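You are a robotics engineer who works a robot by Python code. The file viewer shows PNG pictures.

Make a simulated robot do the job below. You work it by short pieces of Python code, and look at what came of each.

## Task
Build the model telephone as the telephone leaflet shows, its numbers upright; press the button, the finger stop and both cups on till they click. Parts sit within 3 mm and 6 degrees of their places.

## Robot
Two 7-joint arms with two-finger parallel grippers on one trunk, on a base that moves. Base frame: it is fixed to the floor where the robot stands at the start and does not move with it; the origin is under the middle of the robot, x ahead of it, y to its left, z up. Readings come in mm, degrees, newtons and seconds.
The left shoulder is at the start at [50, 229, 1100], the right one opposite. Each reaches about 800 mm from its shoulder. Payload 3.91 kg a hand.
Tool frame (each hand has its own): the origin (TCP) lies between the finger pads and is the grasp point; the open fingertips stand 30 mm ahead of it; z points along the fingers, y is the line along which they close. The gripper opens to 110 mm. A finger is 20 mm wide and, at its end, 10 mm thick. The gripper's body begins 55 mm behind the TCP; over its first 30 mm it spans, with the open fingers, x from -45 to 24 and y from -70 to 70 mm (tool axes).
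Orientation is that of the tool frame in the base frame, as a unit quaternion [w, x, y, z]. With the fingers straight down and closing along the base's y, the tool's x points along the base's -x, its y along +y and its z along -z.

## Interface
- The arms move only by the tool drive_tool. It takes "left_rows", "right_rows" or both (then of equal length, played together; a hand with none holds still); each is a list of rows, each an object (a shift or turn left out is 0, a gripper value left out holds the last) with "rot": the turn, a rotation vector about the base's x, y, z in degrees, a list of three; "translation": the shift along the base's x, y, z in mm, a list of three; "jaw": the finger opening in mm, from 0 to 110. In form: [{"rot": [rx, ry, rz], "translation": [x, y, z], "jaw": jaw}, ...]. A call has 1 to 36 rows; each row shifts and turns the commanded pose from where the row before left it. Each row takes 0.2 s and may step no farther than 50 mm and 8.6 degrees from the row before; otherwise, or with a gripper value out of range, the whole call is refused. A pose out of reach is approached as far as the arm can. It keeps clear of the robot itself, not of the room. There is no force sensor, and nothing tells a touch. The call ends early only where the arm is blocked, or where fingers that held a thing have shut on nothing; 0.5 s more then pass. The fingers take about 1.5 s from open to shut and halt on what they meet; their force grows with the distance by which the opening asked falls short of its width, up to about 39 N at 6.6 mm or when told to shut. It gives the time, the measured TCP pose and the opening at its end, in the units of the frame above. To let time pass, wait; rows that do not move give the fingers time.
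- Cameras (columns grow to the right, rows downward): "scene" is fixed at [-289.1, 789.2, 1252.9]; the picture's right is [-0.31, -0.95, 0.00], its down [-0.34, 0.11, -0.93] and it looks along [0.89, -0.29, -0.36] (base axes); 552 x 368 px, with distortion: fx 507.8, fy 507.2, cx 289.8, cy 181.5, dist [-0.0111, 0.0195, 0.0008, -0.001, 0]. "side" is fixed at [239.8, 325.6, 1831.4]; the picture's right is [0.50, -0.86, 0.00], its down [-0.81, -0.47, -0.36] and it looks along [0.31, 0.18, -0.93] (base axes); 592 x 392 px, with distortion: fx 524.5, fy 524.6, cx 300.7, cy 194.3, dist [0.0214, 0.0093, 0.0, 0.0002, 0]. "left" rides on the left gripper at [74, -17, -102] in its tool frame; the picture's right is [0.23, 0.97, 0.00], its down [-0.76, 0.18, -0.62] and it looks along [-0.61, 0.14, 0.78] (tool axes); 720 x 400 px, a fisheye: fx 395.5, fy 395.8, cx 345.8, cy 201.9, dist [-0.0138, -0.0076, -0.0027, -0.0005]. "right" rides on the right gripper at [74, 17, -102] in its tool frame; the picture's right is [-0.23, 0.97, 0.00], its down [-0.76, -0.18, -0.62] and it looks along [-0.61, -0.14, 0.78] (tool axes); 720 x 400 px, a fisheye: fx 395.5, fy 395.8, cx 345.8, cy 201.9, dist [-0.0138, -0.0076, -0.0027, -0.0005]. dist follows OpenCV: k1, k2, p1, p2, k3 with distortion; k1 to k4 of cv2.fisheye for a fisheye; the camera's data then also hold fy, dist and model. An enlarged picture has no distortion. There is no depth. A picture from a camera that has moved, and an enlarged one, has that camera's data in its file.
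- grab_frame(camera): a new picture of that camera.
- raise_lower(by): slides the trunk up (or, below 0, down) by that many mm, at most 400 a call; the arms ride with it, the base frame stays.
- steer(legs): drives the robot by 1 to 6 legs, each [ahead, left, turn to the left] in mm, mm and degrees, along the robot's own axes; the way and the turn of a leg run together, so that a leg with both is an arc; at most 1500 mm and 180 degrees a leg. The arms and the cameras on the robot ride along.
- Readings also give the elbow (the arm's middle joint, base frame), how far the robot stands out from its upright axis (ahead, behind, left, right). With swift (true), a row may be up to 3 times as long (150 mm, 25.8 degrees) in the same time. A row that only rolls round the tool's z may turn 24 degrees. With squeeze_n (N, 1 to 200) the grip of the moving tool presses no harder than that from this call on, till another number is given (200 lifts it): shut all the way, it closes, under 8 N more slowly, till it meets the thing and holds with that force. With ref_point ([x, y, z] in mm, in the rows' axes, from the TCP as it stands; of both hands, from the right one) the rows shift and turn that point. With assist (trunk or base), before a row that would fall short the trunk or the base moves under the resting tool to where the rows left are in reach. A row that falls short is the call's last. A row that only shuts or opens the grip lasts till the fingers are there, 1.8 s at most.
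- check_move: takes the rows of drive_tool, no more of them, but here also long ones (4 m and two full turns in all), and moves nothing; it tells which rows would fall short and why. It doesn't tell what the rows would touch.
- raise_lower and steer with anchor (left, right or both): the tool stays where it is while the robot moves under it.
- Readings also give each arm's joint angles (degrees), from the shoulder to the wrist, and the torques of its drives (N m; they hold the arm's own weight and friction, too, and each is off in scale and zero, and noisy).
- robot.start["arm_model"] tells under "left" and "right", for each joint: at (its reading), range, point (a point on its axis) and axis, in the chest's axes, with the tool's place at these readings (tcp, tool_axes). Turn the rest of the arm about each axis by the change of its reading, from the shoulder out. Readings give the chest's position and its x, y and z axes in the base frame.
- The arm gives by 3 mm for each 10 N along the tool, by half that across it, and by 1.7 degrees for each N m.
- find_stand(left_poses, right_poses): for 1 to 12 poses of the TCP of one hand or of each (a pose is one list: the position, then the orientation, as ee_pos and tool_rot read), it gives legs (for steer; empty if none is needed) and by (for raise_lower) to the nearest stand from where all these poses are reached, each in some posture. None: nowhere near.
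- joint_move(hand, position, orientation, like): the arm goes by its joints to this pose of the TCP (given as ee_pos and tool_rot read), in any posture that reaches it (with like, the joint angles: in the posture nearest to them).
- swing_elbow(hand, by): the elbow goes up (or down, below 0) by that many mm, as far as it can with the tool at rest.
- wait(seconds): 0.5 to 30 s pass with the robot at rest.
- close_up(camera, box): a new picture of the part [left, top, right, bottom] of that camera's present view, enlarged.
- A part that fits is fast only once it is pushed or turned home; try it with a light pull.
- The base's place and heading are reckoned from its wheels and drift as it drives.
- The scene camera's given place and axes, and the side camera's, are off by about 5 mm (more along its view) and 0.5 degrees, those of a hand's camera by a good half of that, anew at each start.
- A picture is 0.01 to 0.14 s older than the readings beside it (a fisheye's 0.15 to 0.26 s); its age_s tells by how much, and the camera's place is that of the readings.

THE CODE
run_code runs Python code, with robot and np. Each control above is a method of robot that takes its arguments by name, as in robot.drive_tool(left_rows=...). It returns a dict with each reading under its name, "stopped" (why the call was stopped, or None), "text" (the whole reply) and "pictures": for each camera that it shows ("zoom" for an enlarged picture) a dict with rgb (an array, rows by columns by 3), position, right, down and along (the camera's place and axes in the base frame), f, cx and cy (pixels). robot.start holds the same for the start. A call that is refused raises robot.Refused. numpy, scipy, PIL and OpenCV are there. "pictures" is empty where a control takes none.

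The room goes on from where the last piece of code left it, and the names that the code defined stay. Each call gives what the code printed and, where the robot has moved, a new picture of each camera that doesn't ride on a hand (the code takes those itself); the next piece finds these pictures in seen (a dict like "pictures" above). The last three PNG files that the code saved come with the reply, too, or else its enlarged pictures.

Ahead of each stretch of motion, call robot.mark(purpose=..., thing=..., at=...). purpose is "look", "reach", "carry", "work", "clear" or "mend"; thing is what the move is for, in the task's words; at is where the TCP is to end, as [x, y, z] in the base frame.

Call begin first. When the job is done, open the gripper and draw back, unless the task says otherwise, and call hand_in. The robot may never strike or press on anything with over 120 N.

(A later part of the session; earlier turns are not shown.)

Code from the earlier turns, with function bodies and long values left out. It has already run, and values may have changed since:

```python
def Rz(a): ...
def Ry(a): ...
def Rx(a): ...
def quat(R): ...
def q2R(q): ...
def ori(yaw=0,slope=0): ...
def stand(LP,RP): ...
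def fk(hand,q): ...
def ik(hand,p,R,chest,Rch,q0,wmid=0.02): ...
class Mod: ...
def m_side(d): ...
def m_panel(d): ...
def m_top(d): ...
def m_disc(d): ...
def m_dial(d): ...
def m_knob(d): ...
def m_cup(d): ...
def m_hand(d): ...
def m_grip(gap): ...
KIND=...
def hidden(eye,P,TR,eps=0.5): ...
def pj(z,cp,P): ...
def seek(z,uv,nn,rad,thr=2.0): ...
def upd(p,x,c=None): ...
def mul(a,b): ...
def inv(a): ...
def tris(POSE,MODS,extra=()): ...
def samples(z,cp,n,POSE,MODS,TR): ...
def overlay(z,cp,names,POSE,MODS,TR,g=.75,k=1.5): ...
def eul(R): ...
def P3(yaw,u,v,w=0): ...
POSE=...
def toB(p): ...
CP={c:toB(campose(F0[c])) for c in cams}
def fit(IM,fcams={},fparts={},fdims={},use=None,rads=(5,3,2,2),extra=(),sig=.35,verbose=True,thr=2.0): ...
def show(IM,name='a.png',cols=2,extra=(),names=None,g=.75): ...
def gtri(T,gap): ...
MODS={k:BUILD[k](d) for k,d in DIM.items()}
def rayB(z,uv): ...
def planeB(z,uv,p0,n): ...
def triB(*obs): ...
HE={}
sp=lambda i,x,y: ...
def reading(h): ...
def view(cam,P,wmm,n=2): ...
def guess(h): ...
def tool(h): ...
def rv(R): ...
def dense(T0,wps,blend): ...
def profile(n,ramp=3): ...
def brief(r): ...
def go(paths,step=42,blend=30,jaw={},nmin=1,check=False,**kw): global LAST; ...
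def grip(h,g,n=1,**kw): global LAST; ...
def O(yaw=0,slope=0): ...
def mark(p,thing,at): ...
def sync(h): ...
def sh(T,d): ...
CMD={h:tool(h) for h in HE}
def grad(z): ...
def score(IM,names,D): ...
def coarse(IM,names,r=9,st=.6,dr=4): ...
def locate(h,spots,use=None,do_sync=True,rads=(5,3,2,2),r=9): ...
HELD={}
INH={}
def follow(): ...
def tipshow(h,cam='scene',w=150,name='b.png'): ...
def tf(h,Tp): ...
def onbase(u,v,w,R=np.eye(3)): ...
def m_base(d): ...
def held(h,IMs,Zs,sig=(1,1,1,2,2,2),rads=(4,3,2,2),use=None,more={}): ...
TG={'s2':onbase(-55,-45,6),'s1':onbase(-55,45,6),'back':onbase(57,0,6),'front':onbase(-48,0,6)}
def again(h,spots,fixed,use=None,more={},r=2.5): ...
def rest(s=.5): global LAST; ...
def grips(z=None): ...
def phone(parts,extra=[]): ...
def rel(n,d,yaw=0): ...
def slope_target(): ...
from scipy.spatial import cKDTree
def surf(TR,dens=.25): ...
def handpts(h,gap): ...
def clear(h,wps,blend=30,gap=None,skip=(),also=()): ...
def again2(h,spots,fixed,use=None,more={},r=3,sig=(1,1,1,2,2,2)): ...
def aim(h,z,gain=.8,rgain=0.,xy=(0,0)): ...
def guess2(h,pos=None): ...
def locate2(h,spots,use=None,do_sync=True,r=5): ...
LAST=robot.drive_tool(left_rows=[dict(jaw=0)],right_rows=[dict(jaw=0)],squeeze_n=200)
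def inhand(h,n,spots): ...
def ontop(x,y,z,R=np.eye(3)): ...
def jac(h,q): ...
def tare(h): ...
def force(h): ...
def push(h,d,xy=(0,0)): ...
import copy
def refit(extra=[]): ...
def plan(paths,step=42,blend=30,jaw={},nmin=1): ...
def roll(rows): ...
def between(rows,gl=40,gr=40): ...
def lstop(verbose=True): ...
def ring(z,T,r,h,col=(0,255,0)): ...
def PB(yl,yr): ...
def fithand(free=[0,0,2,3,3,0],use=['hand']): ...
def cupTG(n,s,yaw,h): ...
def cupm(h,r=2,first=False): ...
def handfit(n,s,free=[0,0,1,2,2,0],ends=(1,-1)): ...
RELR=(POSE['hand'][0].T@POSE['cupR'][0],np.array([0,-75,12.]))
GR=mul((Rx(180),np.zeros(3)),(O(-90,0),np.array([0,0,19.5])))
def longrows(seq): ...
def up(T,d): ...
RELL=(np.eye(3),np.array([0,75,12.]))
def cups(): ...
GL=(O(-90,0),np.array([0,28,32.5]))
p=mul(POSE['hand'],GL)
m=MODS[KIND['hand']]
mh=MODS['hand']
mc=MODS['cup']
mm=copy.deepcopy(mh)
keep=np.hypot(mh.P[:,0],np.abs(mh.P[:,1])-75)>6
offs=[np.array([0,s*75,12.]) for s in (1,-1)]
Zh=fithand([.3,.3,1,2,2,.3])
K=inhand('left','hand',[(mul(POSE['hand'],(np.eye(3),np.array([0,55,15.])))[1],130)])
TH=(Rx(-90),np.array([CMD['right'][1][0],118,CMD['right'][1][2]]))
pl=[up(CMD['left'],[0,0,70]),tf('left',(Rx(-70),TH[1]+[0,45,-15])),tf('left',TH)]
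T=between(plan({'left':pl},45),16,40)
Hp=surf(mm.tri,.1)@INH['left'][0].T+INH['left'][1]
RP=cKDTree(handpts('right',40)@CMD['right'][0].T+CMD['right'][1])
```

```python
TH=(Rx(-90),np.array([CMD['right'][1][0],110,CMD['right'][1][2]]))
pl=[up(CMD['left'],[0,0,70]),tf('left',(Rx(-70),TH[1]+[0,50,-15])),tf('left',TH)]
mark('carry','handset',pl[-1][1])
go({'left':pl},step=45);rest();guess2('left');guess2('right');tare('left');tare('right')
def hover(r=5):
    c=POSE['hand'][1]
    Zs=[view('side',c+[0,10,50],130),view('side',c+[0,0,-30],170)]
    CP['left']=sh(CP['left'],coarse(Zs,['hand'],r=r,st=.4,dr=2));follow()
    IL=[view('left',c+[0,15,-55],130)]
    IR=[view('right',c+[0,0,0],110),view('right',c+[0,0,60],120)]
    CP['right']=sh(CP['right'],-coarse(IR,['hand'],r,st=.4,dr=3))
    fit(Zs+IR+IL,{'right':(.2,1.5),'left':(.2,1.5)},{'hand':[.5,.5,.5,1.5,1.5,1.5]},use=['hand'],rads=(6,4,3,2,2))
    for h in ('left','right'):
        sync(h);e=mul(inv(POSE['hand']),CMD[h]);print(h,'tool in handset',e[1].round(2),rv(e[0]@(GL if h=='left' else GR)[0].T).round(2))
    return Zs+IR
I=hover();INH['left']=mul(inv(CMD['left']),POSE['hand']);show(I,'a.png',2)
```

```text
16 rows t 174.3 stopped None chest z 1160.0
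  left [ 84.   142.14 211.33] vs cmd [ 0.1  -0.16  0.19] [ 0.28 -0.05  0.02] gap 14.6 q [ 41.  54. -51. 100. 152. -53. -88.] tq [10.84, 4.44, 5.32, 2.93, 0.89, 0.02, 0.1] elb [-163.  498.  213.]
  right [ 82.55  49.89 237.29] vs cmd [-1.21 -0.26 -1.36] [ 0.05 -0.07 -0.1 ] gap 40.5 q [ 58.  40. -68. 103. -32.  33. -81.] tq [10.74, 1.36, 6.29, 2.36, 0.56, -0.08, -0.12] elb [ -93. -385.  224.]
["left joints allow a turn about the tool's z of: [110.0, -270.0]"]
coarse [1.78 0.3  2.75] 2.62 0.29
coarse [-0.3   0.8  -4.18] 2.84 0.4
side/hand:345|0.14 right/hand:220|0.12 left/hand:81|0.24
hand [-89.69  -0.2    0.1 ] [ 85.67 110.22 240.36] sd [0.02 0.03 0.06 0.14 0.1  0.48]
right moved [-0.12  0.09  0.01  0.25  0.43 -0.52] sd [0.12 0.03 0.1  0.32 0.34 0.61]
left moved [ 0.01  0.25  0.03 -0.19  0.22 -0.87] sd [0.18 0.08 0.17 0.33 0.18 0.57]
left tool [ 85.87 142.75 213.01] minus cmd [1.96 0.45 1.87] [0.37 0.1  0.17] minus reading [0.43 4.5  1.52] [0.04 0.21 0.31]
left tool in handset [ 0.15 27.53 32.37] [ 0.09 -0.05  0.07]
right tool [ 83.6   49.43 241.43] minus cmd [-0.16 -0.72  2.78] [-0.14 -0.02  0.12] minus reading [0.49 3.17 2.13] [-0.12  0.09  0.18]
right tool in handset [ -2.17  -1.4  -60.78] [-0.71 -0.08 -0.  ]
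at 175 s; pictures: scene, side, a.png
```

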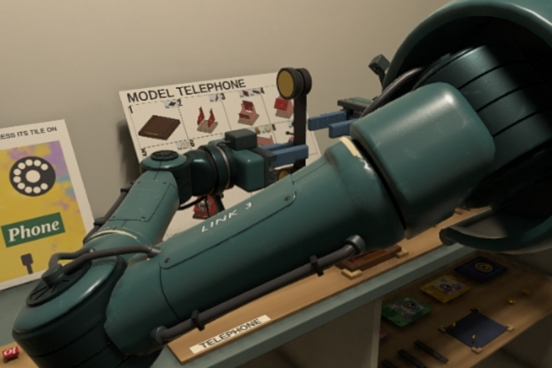

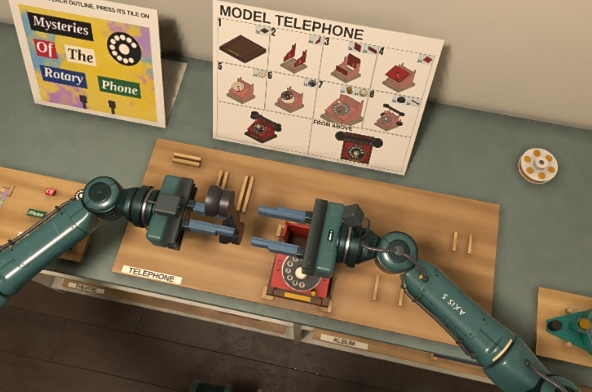

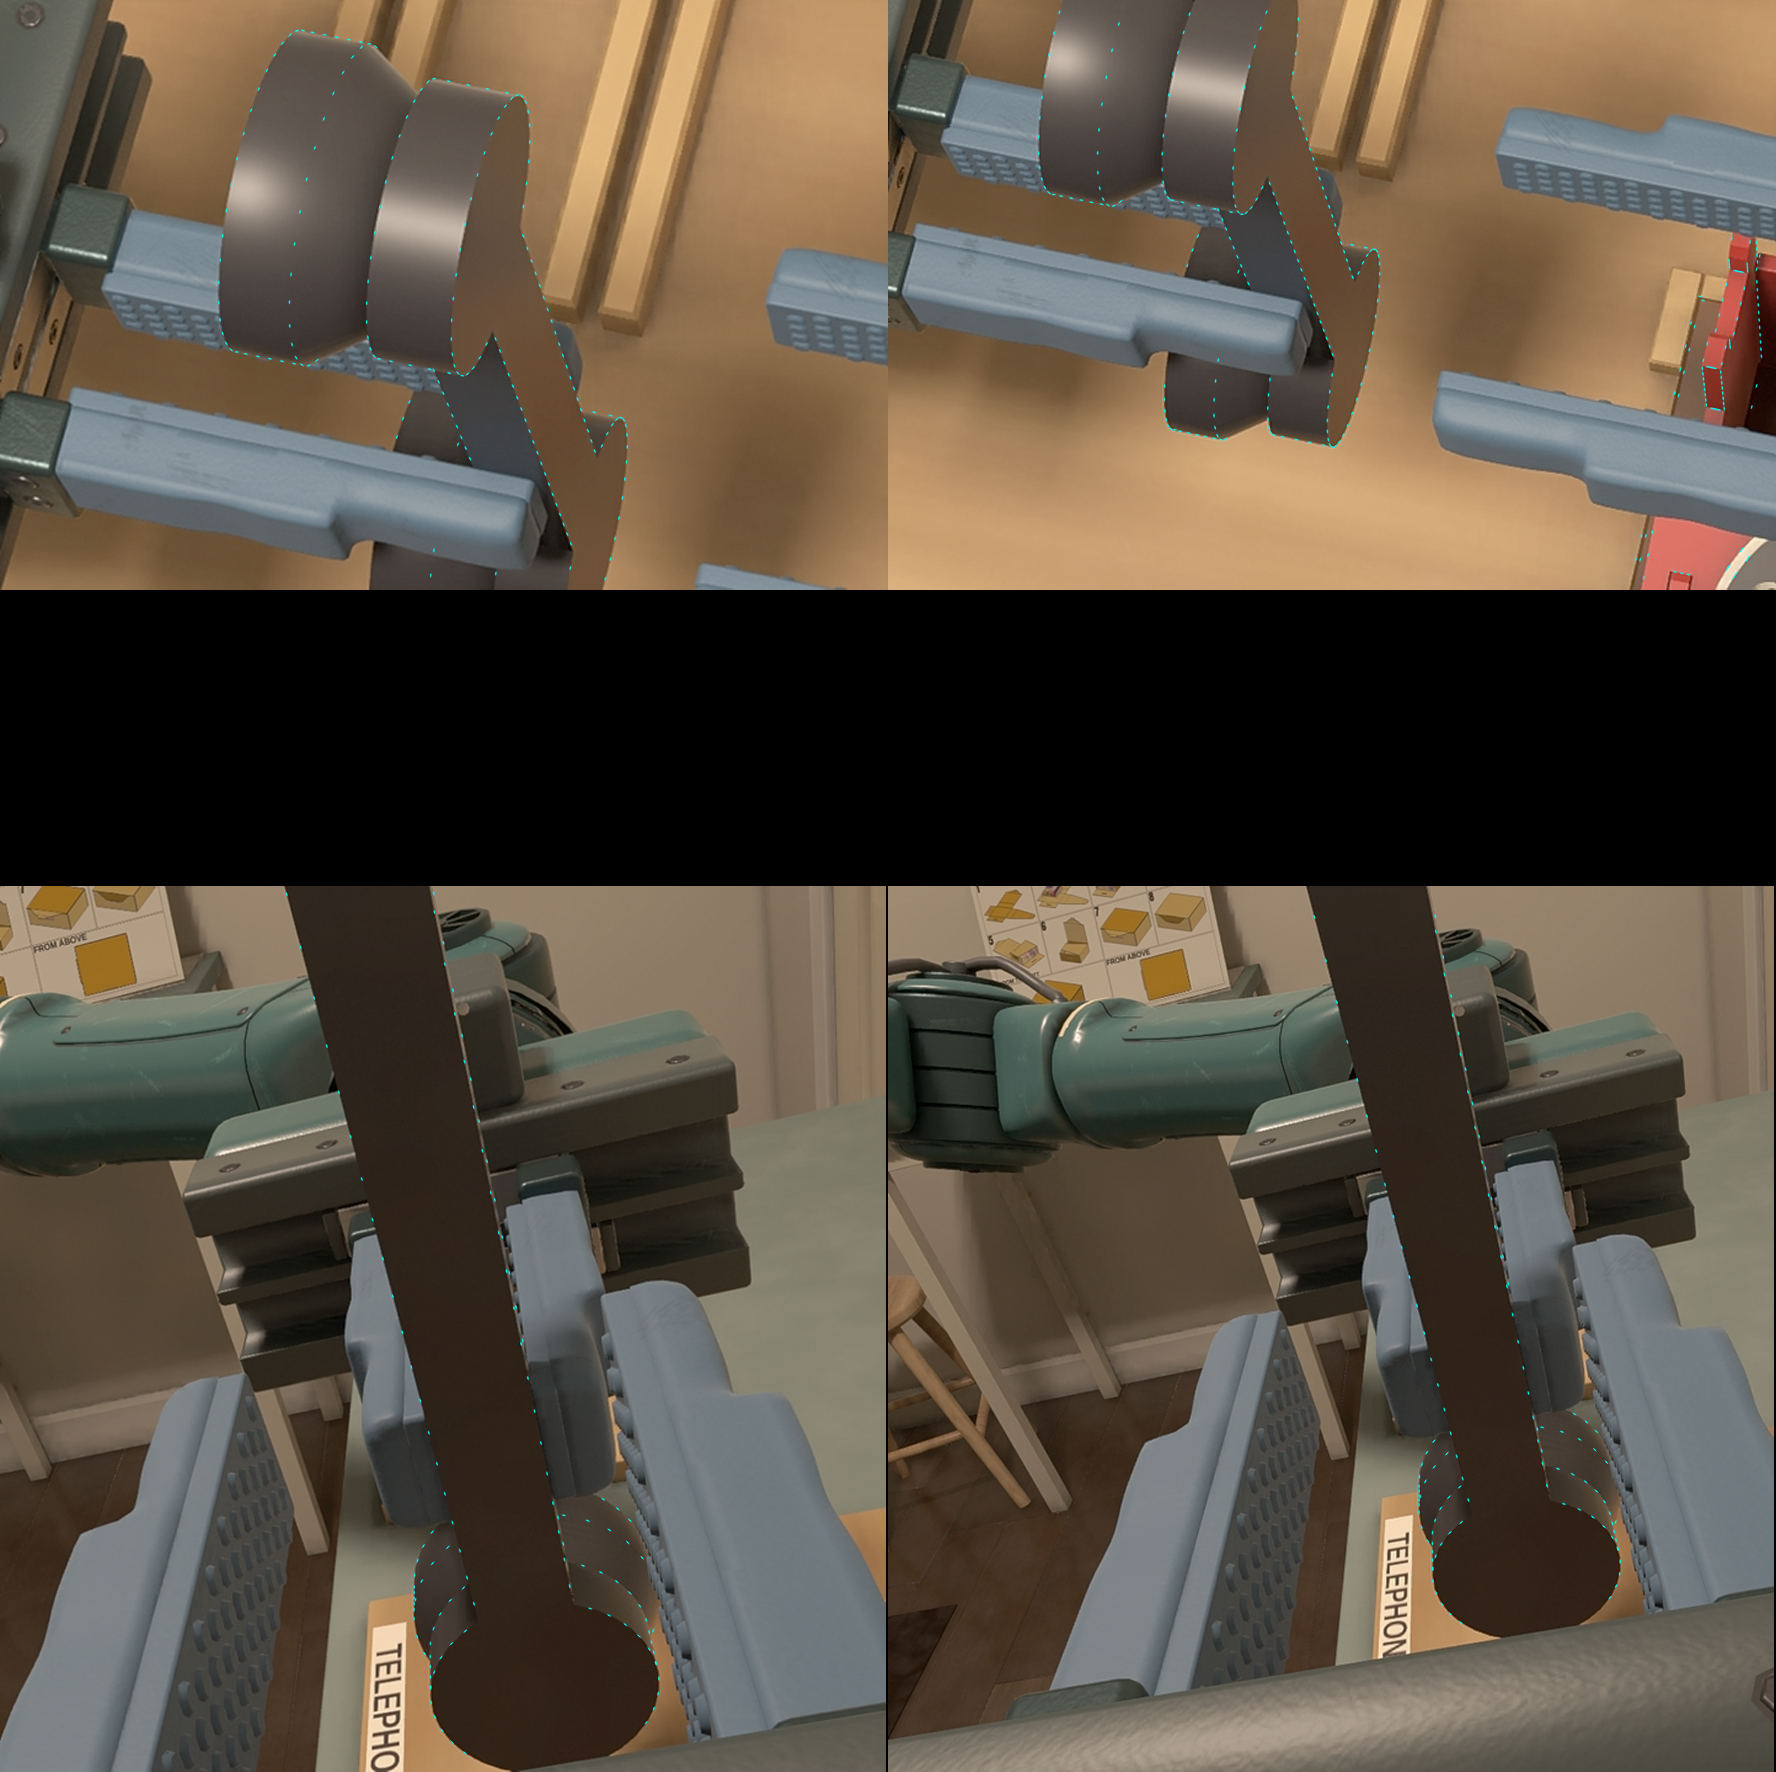

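```python
GR=(GR[0],np.array([0,-2.5,-19.]))
p=mul(POSE['hand'],GR)
go({'right':[p]},step=25,check=True)
mark('reach','handset',p[1])
go({'right':[p]},step=25);rest()
CP['right']=mul(CMD['right'],HE['right'])
I=hover(2.5);INH['left']=mul(inv(CMD['left']),POSE['hand']);tare('left');tare('right')
show([I[1],I[2],view('scene',POSE['hand'][1],120)],'a.png',2)
```

```text
2 rows every row is in reach
2 rows t 175.7 stopped None chest z 1160.0
  left [ 85.9  142.84 213.11] vs cmd [0.03 0.09 0.1 ] [-0.09 -0.15 -0.15] gap 14.6 q [ 42.  54. -51. 100. 152. -53. -88.] tq [10.42, 3.73, 5.61, 3.0, 0.93, 0.01, 0.05] elb [-163.  498.  213.]
  right [ 87.67  90.59 243.93] vs cmd [ 1.98 -0.62  1.17] [ 0.12  0.02 -0.1 ] gap 40.5 q [ 59.  33. -71. 100. -34.  29. -79.] tq [11.53, 0.66, 6.5, 2.81, 0.45, -0.19, -0.03] elb [ -74. -356.  220.]
["right joints allow a turn about the tool's z of: [330.0, -110.0]"]
coarse [ 0.41  0.12 -0.92] 2.49 0.48
coarse [-0.77  2.   -0.39] 3.17 0.77
side/hand:318|0.23 right/hand:132|0.12 left/hand:82|0.20
hand [-89.69  -0.18   0.02] [ 85.91 110.38 239.66] sd [0.02 0.03 0.06 0.14 0.1  0.48]
right moved [ 0.13  0.11  0.02 -0.22  1.74 -0.54] sd [0.11 0.04 0.12 0.31 0.31 0.52]
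left moved [ 0.03  0.07 -0.04 -0.11  0.03  0.28] sd [0.18 0.08 0.17 0.33 0.17 0.58]
left tool [ 86.17 142.86 212.31] minus cmd [ 0.31  0.11 -0.71] [ 0.03  0.07 -0.04] minus reading [0.7  4.51 0.81] [0.03 0.35 0.34]
left tool in handset [ 0.19 27.53 32.33] [ 0.12 -0.08  0.11]
right tool [ 86.06  91.11 242.88] minus cmd [ 0.37 -0.1   0.12] [0.13 0.11 0.02] minus reading [-1.11  4.    1.09] [0.01 0.1  0.12]
right tool in handset [  0.16  -3.32 -19.25] [ 0.13 -0.09  0.09]
at 176 s; pictures: scene, side, a.png
```

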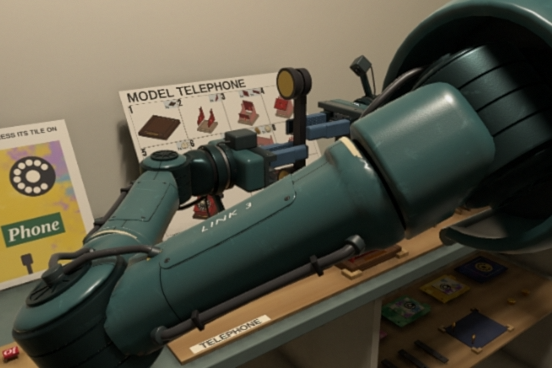

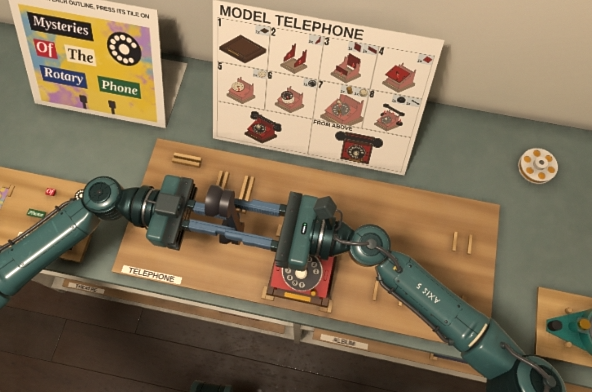

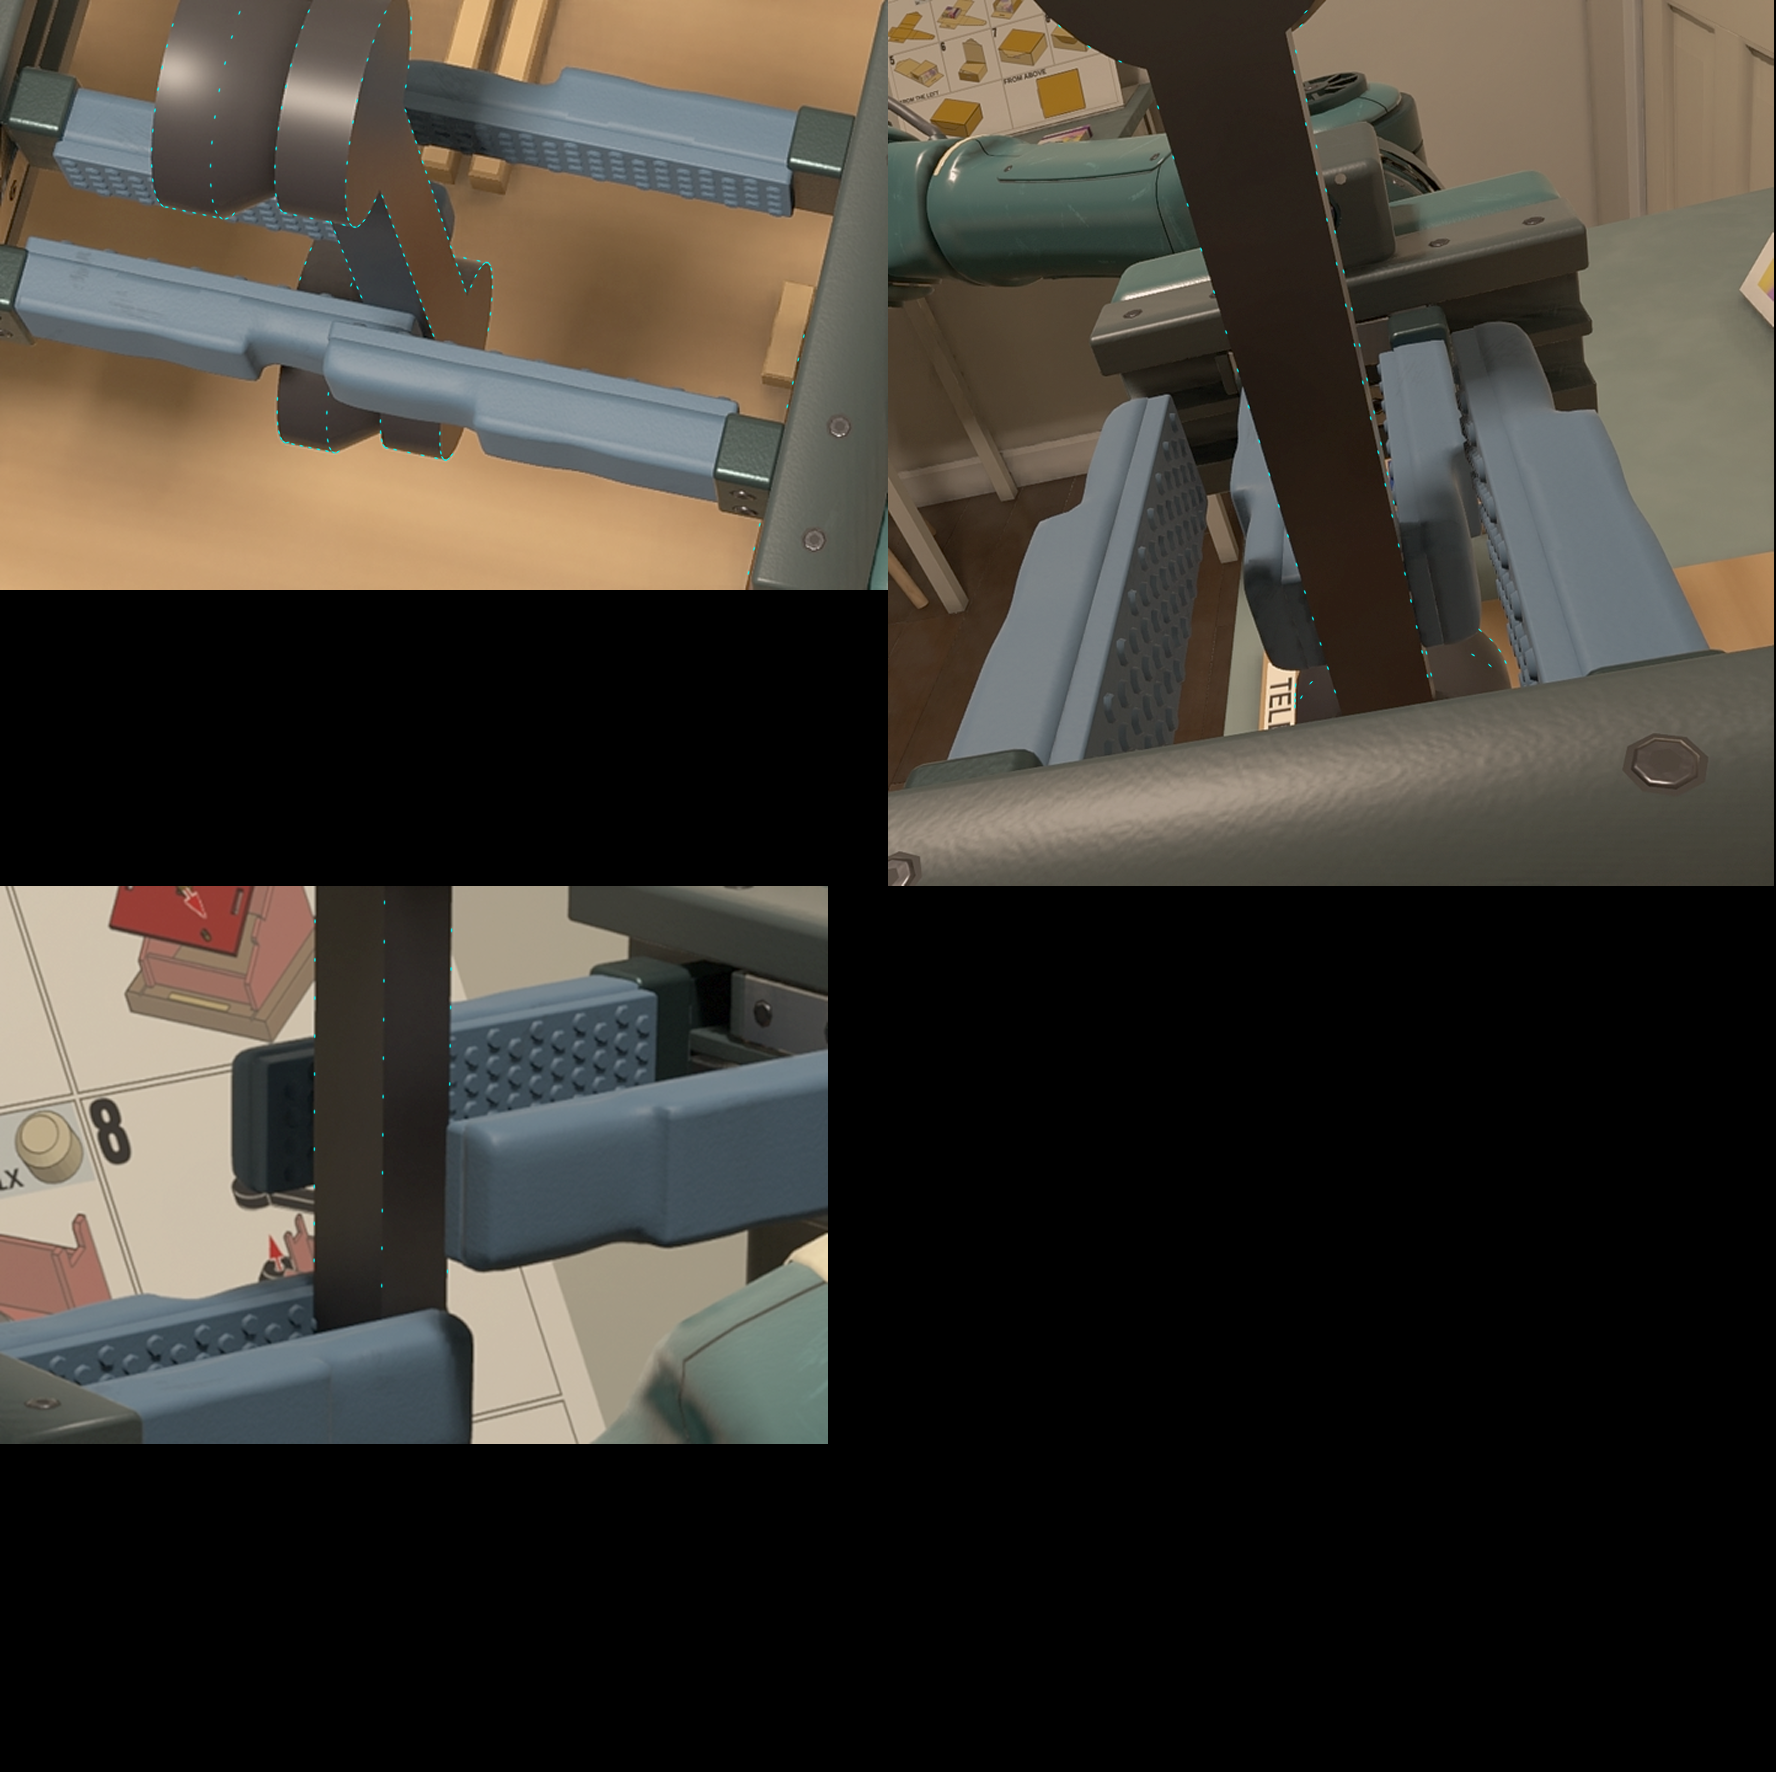

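```python
grip('right',0);force('left');force('right')
if 13<LAST['right_finger_gap']<16:
    mark('clear','handset',CMD['left'][1])
    grip('left',36);HELD.pop('left');rest()
    I=hover(1.5);HELD['right']='hand';INH['right']=mul(inv(CMD['right']),POSE['hand'])
    show(I[1:3],'a.png',2)
n1=mul(POSE['s1'],(np.eye(3),np.array([98,0,88.])))[1];n2=mul(POSE['s2'],(np.eye(3),np.array([98,0,88.])))[1];print(n1,n2,POSE['base'][1])
TG['hand']=(Rz(np.degrees(np.arctan2(-(n1-n2)[0],(n1-n2)[1])))@Rx(180),np.r_[(n1+n2)[:2]/2,106.])
print(TG['hand'])
pl=[up(CMD['left'],[0,70,0]),up(CMD['left'],[40,160,150])]
pr=[tf('right',(Rx(-170),TG['hand'][1]+[-4,8,75])),tf('right',up(TG['hand'],[0,0,48])),tf('right',up(TG['hand'],[0,0,22]))]
clear('right',pr)
LAG={'right':3};rows=plan({'left':pl,'right':pr},45);T=between(rows,36,16)
Hp=surf(mm.tri,.1)@INH['right'][0].T+INH['right'][1];A_=handpts('left',36)
print('handset to left hand',[int(cKDTree(A_@a[0].T+a[1]).query(Hp@b[0].T+b[1])[0].min()) for a,b in zip(T['left'],T['right'])])
go({'left':pl,'right':pr},step=45,check=True);LAG={}
```

```text
t 176.9 right gap 14.9 None pos vs cmd [ 0.13  0.38 -0.1 ]
left force by tool (tool axes) [-0.6 -0.6  0.8] M [-0.    0.16  0.  ] dtq [ 0.31 -0.18 -0.22  0.44 -0.03 -0.11 -0.01]
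right force by tool (tool axes) [-0.3  2.8  0.7] M [ 0.45  0.23 -0.03] dtq [-0.09 -0.13  0.58 -0.71  0.02 -0.1  -0.01]
t 178.3 left gap 35.7 None pos vs cmd [-0.41 -0.28  0.2 ]
coarse [ 0.64 -0.03 -0.88] 2.37 0.85
coarse [ 0.38 -1.99  0.48] 3.26 1.58
side/hand:286|0.16 right/hand:91|0.14 left/hand:40|0.82
hand [-89.73  -0.13   0.03] [ 86.61 110.3  239.17] sd [0.02 0.02 0.06 0.14 0.1  0.47]
right moved [ 0.02  0.03 -0.01  0.95 -1.42 -0.15] sd [0.11 0.04 0.14 0.34 0.33 0.5 ]
left moved [-0.   -0.21 -0.03  0.34 -1.54  0.1 ] sd [0.19 0.09 0.18 0.36 0.38 0.58]
left tool [ 86.84 141.28 211.6 ] minus cmd [ 0.67 -1.57 -0.71] [-0.   -0.21 -0.03] minus reading [ 1.82  3.32 -0.1 ] [ 0.05 -0.04  0.26]
left tool in handset [ 0.19 27.72 30.86] [ 0.15 -0.04 -0.15]
right tool [ 86.6  91.7 242.3] minus cmd [ 0.54  0.59 -0.58] [ 0.02  0.03 -0.01] minus reading [-1.05  4.44  0.71] [-0.02  0.19  0.05]
right tool in handset [ -0.01  -3.21 -18.58] [ 0.19 -0.08  0.07]
[130.16  45.5   93.95] [130.2  -44.49  93.89] [87.28  0.74  0.  ]
(array([[ 1.,  0.,  0.],
       [ 0., -1., -0.],
       [ 0.,  0., -1.]]), array([130.18,   0.51, 106.  ]))
hand clear [71, 77, 82, 87, 90, 93, 98, 103, 100, 95, 90, 86, 82, 79, 76, 74, 72, 71, 71, 71, 67, 61, 53, 41, 31]
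part clear [77, 67, 56, 46, 38, 31, 25, 16, 9, 8, 17, 24, 32, 31, 23, 16, 12, 15, 22, 27, 30, 28, 22, 11, 6]
hands apart [10, 21, 53, 79, 104, 140, 179, 209, 229, 219, 209, 200, 192, 186, 181, 173, 175, 179]
handset to left hand [9, 17, 39, 68, 77, 90, 107, 127, 143, 155, 169, 184, 198, 212, 230, 254, 276, 284]
18 rows every row is in reach
at 179 s; pictures: scene, side, a.png
```

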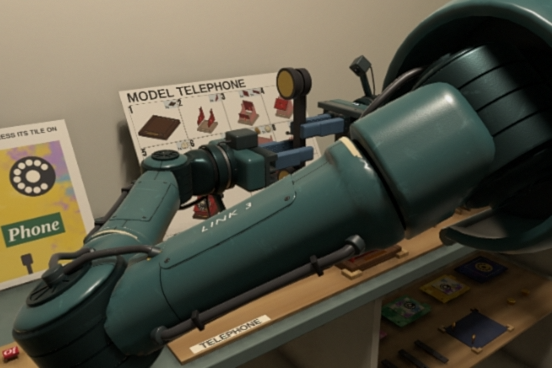

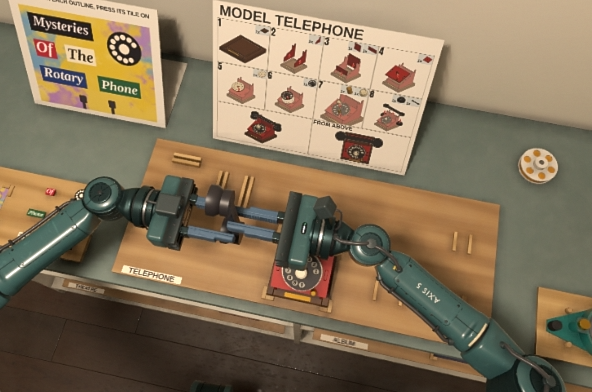

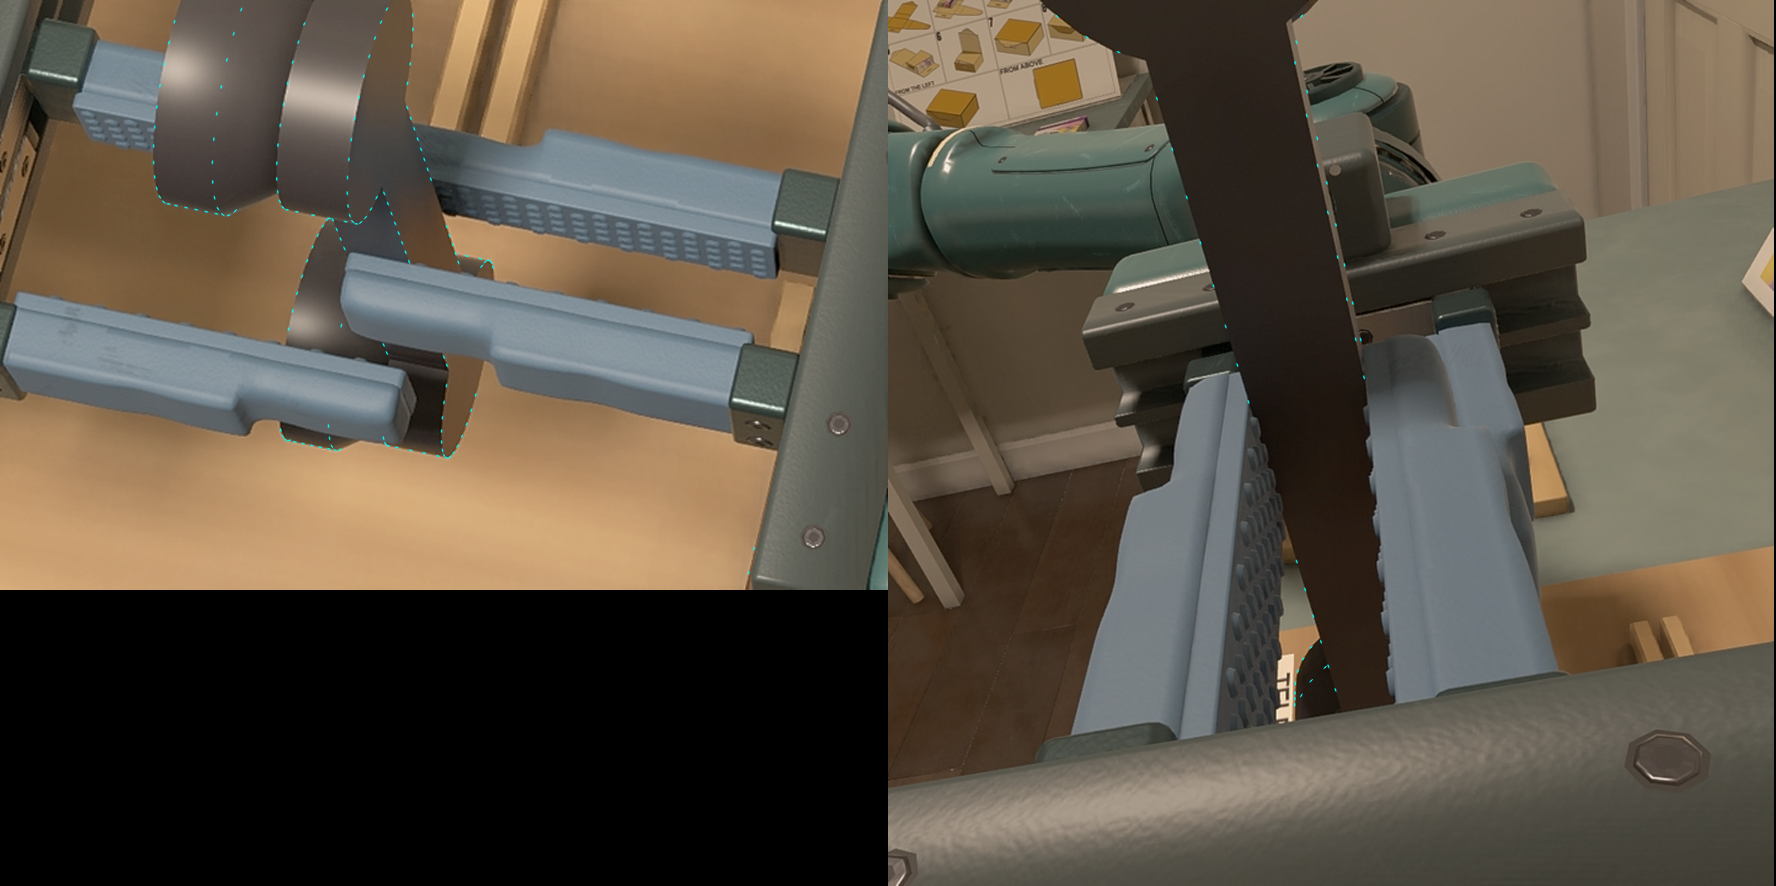

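```python
pr=[tf('right',(Rx(-150),TG['hand'][1]+[-12,32,120])),tf('right',up(TG['hand'],[0,0,62])),tf('right',up(TG['hand'],[0,0,36]))]
o=clear('right',pr)
LAG={'right':3};rows=plan({'left':pl,'right':pr},45);T=between(rows,36,16)
print('handset to left hand',[int(cKDTree(A_@a[0].T+a[1]).query(Hp@b[0].T+b[1])[0].min()) for a,b in zip(T['left'],T['right'])])
go({'left':pl,'right':pr},step=45,check=True);LAG={}
```

```text
hand clear [71, 79, 87, 93, 98, 104, 111, 118, 116, 114, 111, 110, 108, 107, 107, 105, 101, 95, 89, 83, 76, 69, 62, 51, 38]
part clear [77, 67, 58, 50, 44, 41, 34, 28, 25, 27, 34, 42, 52, 47, 43, 42, 41, 39, 39, 39, 38, 36, 32, 22, 8]
hands apart [10, 21, 53, 79, 104, 138, 174, 202, 220, 221, 212, 203, 193, 183, 178, 171, 171, 174]
handset to left hand [9, 17, 39, 69, 78, 90, 106, 123, 135, 143, 154, 167, 184, 201, 222, 244, 265, 273]
18 rows every row is in reach
at 179 s; pictures: scene, side
```

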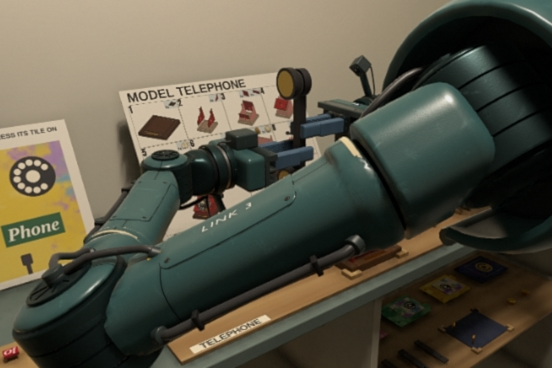

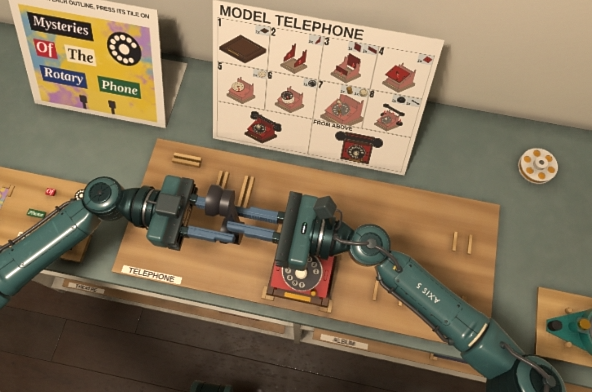

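```python
pr=[tf('right',(Rx(-150),TG['hand'][1]+[-12,32,130])),tf('right',up(TG['hand'],[0,0,66])),tf('right',up(TG['hand'],[0,0,40]))]
mark('carry','handset',pr[-1][1])
LAG={'right':3};go({'left':pl,'right':pr},step=45);LAG={}
rest();guess2('left');guess2('right');CMD['right']=tool('right');tare('right')
def hm(r=2):
    z=POSE['hand'][1][2]-10
    return again2('right',[([130,45,(z+100)/2],90),([110,20,90],170)],[('side',[130,60,z],130),('side',[130,-60,z],130),('scene',[130,50,z-10],130),('scene',[130,-50,z-10],130)],use=['hand','s1','s2','top','dial','base'],r=r,sig=(.3,.3,.3,1.5,1.5,1.5))
I=hm(4);show(I,'a.png',3)
```

```text
18 rows t 182.8 stopped None chest z 1158.5
  left [127.86 300.32 359.3 ] vs cmd [ 1.01 -0.96 -2.3 ] [-0.01 -0.02 -0.2 ] gap 35.7 q [ 48.  54. -22.  82. 147. -84. -65.] tq [11.61, 5.59, 4.48, 2.45, 0.87, 0.42, 0.12] elb [-149.  502.  243.]
  right [129.12   4.1  165.1 ] vs cmd [-1.05  0.38  0.52] [ 0.17 -0.38 -0.21] gap 14.7 q [ 113.   10. -122.   84.  -62.   67.  -28.] tq [13.4, 1.13, 5.58, -2.75, 0.11, -0.03, -0.11] elb [ -20. -240.  461.]
["left joints allow a turn about the tool's z of: [120.0, -250.0]", "right joints allow a turn about the tool's z of: [210.0, -140.0]"]
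coarse [ 1.04 -0.1  -1.79] 1.26 0.7
coarse [ 0.91  0.2  -1.32] 2.65 1.3
right/hand:78|0.24 right/s1:96|0.21 right/s2:22|0.17 right/top:134|0.24 right/dial:328|0.24 right/base:125|0.29 side/hand:167|0.21 side/s1:19|0.17 side/top:7|0.19 side/base:29|0.42 side/s2:31|0.43 side/dial:5|0.54 scene/hand:107|1.07 scene/s1:13|1.27 scene/s2:31|0.67 scene/top:2|1.18
hand [-179.83   -0.36   -0.01] [131.01   1.33 145.84] sd [0.03 0.08 0.02 0.02 0.02 0.04]
right moved [-0.   -0.01 -0.01 -0.02 -0.    0.01] sd [0.02 0.02 0.02 0.06 0.08 0.06]
right tool [130.89   4.48 164.46] minus cmd [ 0.72 -0.05 -0.03] [-0.01  0.11  0.02] minus reading [-0.33  3.58  0.76] [-0.01  0.11  0.19]
tool in part [ -0.    -3.21 -18.61] [-127.14 -127.26   -0.35]
part in target [  0.83  -0.82 -39.84] [0.17 0.36 0.04]
at 183 s; pictures: scene, side
```

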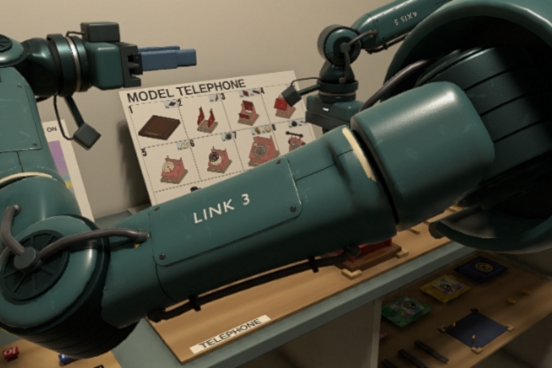

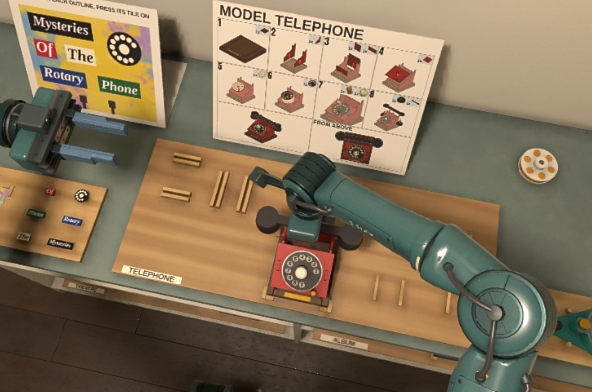

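```python
def hm(r=2,more={}):
    z=POSE['hand'][1][2]-10
    return again2('right',[([130,45,(z+100)/2],90),([110,20,90],170)],[('side',[130,60,z],130),('side',[130,-60,z],130),('side',[80,0,50],170)],use=['hand','s1','s2','top','dial','base'],r=r,sig=(.3,.3,.3,1.5,1.5,1.5),more=more)
I=hm(1.5,more={'s1':[.3,.05,.1,.3,.3,.05],'s2':[.3,.05,.1,.3,.3,.05]});show(I[:4],'b.png',2)
n1=mul(POSE['s1'],(np.eye(3),np.array([98,0,88.])))[1];n2=mul(POSE['s2'],(np.eye(3),np.array([98,0,88.])))[1];print(n1,n2)
```

```text
coarse [-0.26  0.03  0.45] 2.65 1.2
coarse [-0.35 -0.19  0.14] 2.74 1.65
right/hand:78|0.20 right/s1:95|0.18 right/s2:22|0.20 right/top:134|0.27 right/dial:333|0.22 right/base:121|0.26 side/hand:189|0.22 side/s1:57|0.12 side/top:112|0.42 side/base:130|0.26 side/s2:75|0.17 side/dial:172|0.28
hand [-179.71   -0.36    0.02] [131.06   1.28 145.67] sd [0.07 0.08 0.02 0.03 0.03 0.11]
s1 [-0.01  0.08 -0.09] [32.08 45.62  6.11] sd [0.1  0.04 0.07 0.04 0.06 0.05]
s2 [-0.11  0.17 -0.28] [ 31.92 -44.23   6.16] sd [0.07 0.05 0.06 0.06 0.05 0.04]
right moved [ 0.01  0.01 -0.02  0.05 -0.05  0.  ] sd [0.03 0.02 0.02 0.08 0.09 0.07]
right tool [130.94   4.45 164.45] minus cmd [ 0.05 -0.03 -0.01] [0.02 0.02 0.  ] minus reading [-0.28  3.55  0.75] [0.01 0.13 0.19]
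tool in part [ -0.01  -3.27 -18.77] [-127.16 -127.35   -0.27]
part in target [  0.88  -0.77 -39.67] [0.29 0.36 0.  ]
[130.2   45.49  93.97] [130.18 -44.54  93.87]
at 183 s; pictures: b.png
```

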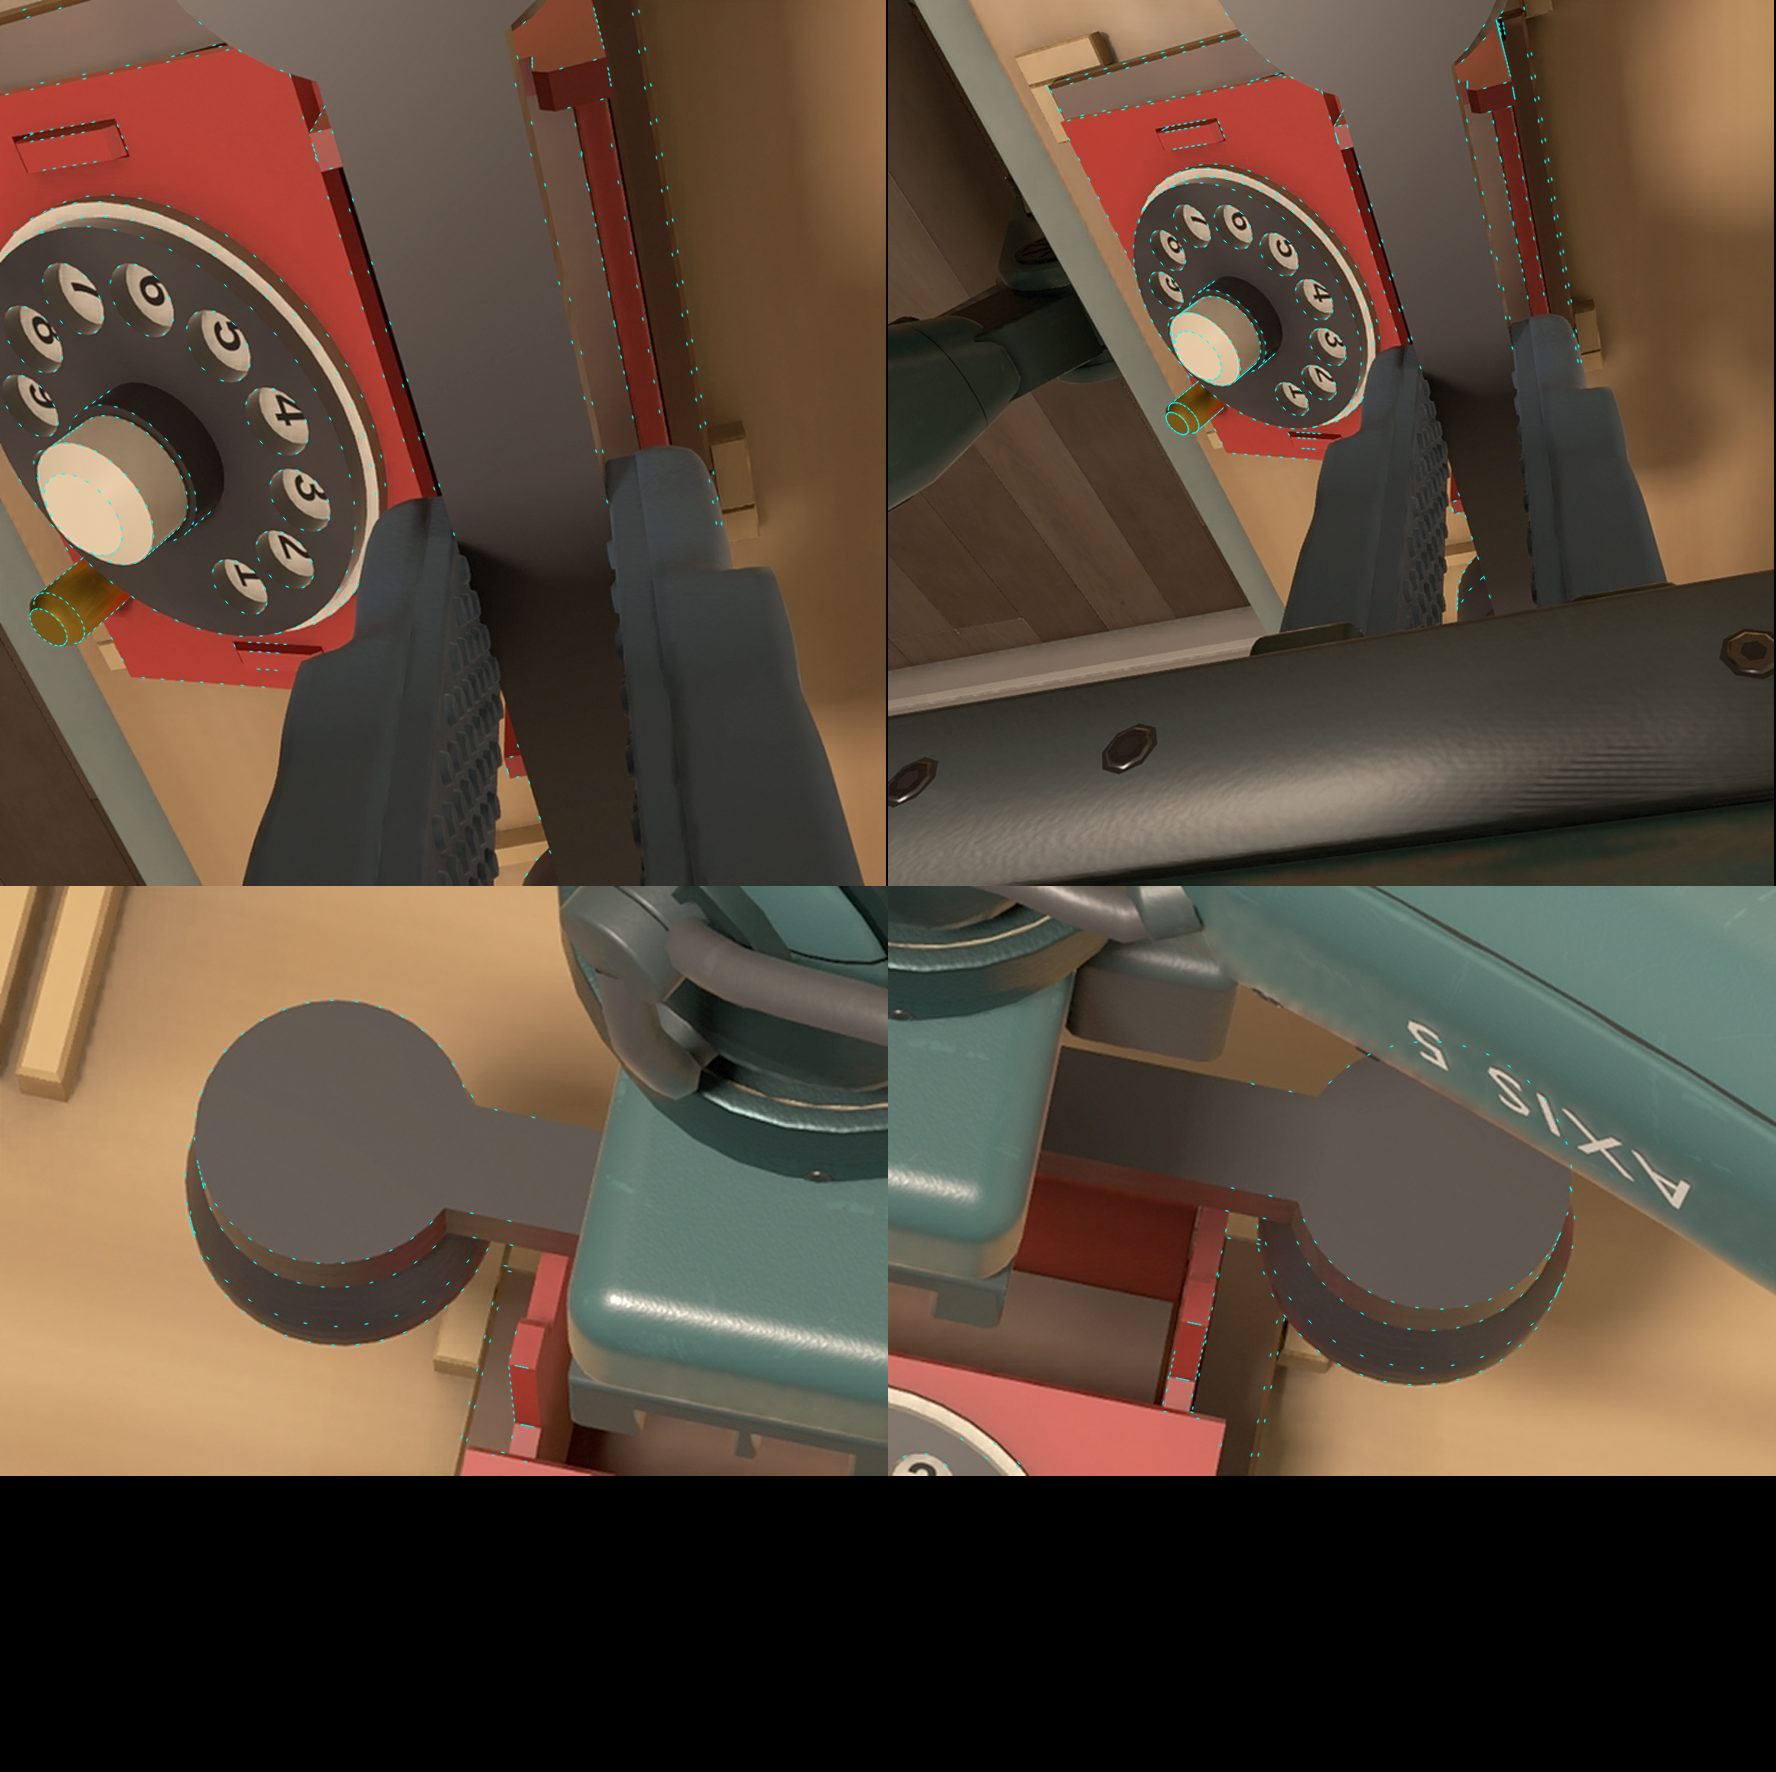

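```python
TG['hand']=(TG['hand'][0],np.array([130.2,.6,105.95]))
p=aim('right',-14,.9,.7)
mark('carry','handset',p[1])
go({'right':[p]},step=16)
rest();force('right');tare('right');I=hm();show([I[0],I[2],I[3]],'a.png',2)
```

```text
2 rows t 184.1 stopped None chest z 1158.6
  left [127.86 300.32 359.4 ] vs cmd [ 1.01 -0.96 -2.2 ] [-0.05  0.04 -0.26] gap 35.7 q [ 48.  54. -22.  82. 147. -84. -65.] tq [11.33, 5.52, 4.55, 2.54, 0.9, 0.38, 0.06] elb [-149.  502.  243.]
  right [129.58   3.85 139.05] vs cmd [-0.67 -0.05  0.33] [-0.23  0.01 -0.19] gap 14.7 q [ 110.    9. -123.   83.  -64.   65.  -28.] tq [13.09, 1.57, 5.25, -2.37, -0.07, -0.05, -0.11] elb [ -13. -234.  449.]
["right joints allow a turn about the tool's z of: [210.0, -140.0]"]
right force by tool (tool axes) [ 0.  -0.1 -0.3] M [-0.04 -0.03 -0.02] dtq [ 0.34 -0.18 -0.13  0.02 -0.01  0.   -0.03]
coarse [ 0.44  0.16 -1.43] 2.6 0.96
coarse [ 0.23  0.02 -1.18] 2.75 1.61
right/hand:89|0.21 right/s1:118|0.16 right/s2:30|0.14 right/top:132|0.25 right/dial:311|0.20 right/base:125|0.27 side/hand:205|0.17 side/s1:54|0.17 side/top:112|0.43 side/base:117|0.22 side/s2:109|0.25 side/dial:150|0.28
hand [179.83  -0.1    0.02] [130.49   0.85 119.26] sd [0.06 0.08 0.02 0.03 0.03 0.09]
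right moved [ 0.   -0.   -0.01 -0.   -0.02 -0.01] sd [0.02 0.02 0.02 0.06 0.07 0.06]
right tool [130.51   4.2  138.15] minus cmd [ 0.27  0.3  -0.57] [-0.16  0.03  0.01] minus reading [ 0.91  4.03 -0.25] [0.07 0.02 0.2 ]
tool in part [  0.06  -3.3  -18.9 ] [-127.14 -127.3    -0.4 ]
part in target [  0.29  -0.25 -13.31] [-0.17  0.1   0.01]
at 185 s; pictures: scene, side, a.png
```

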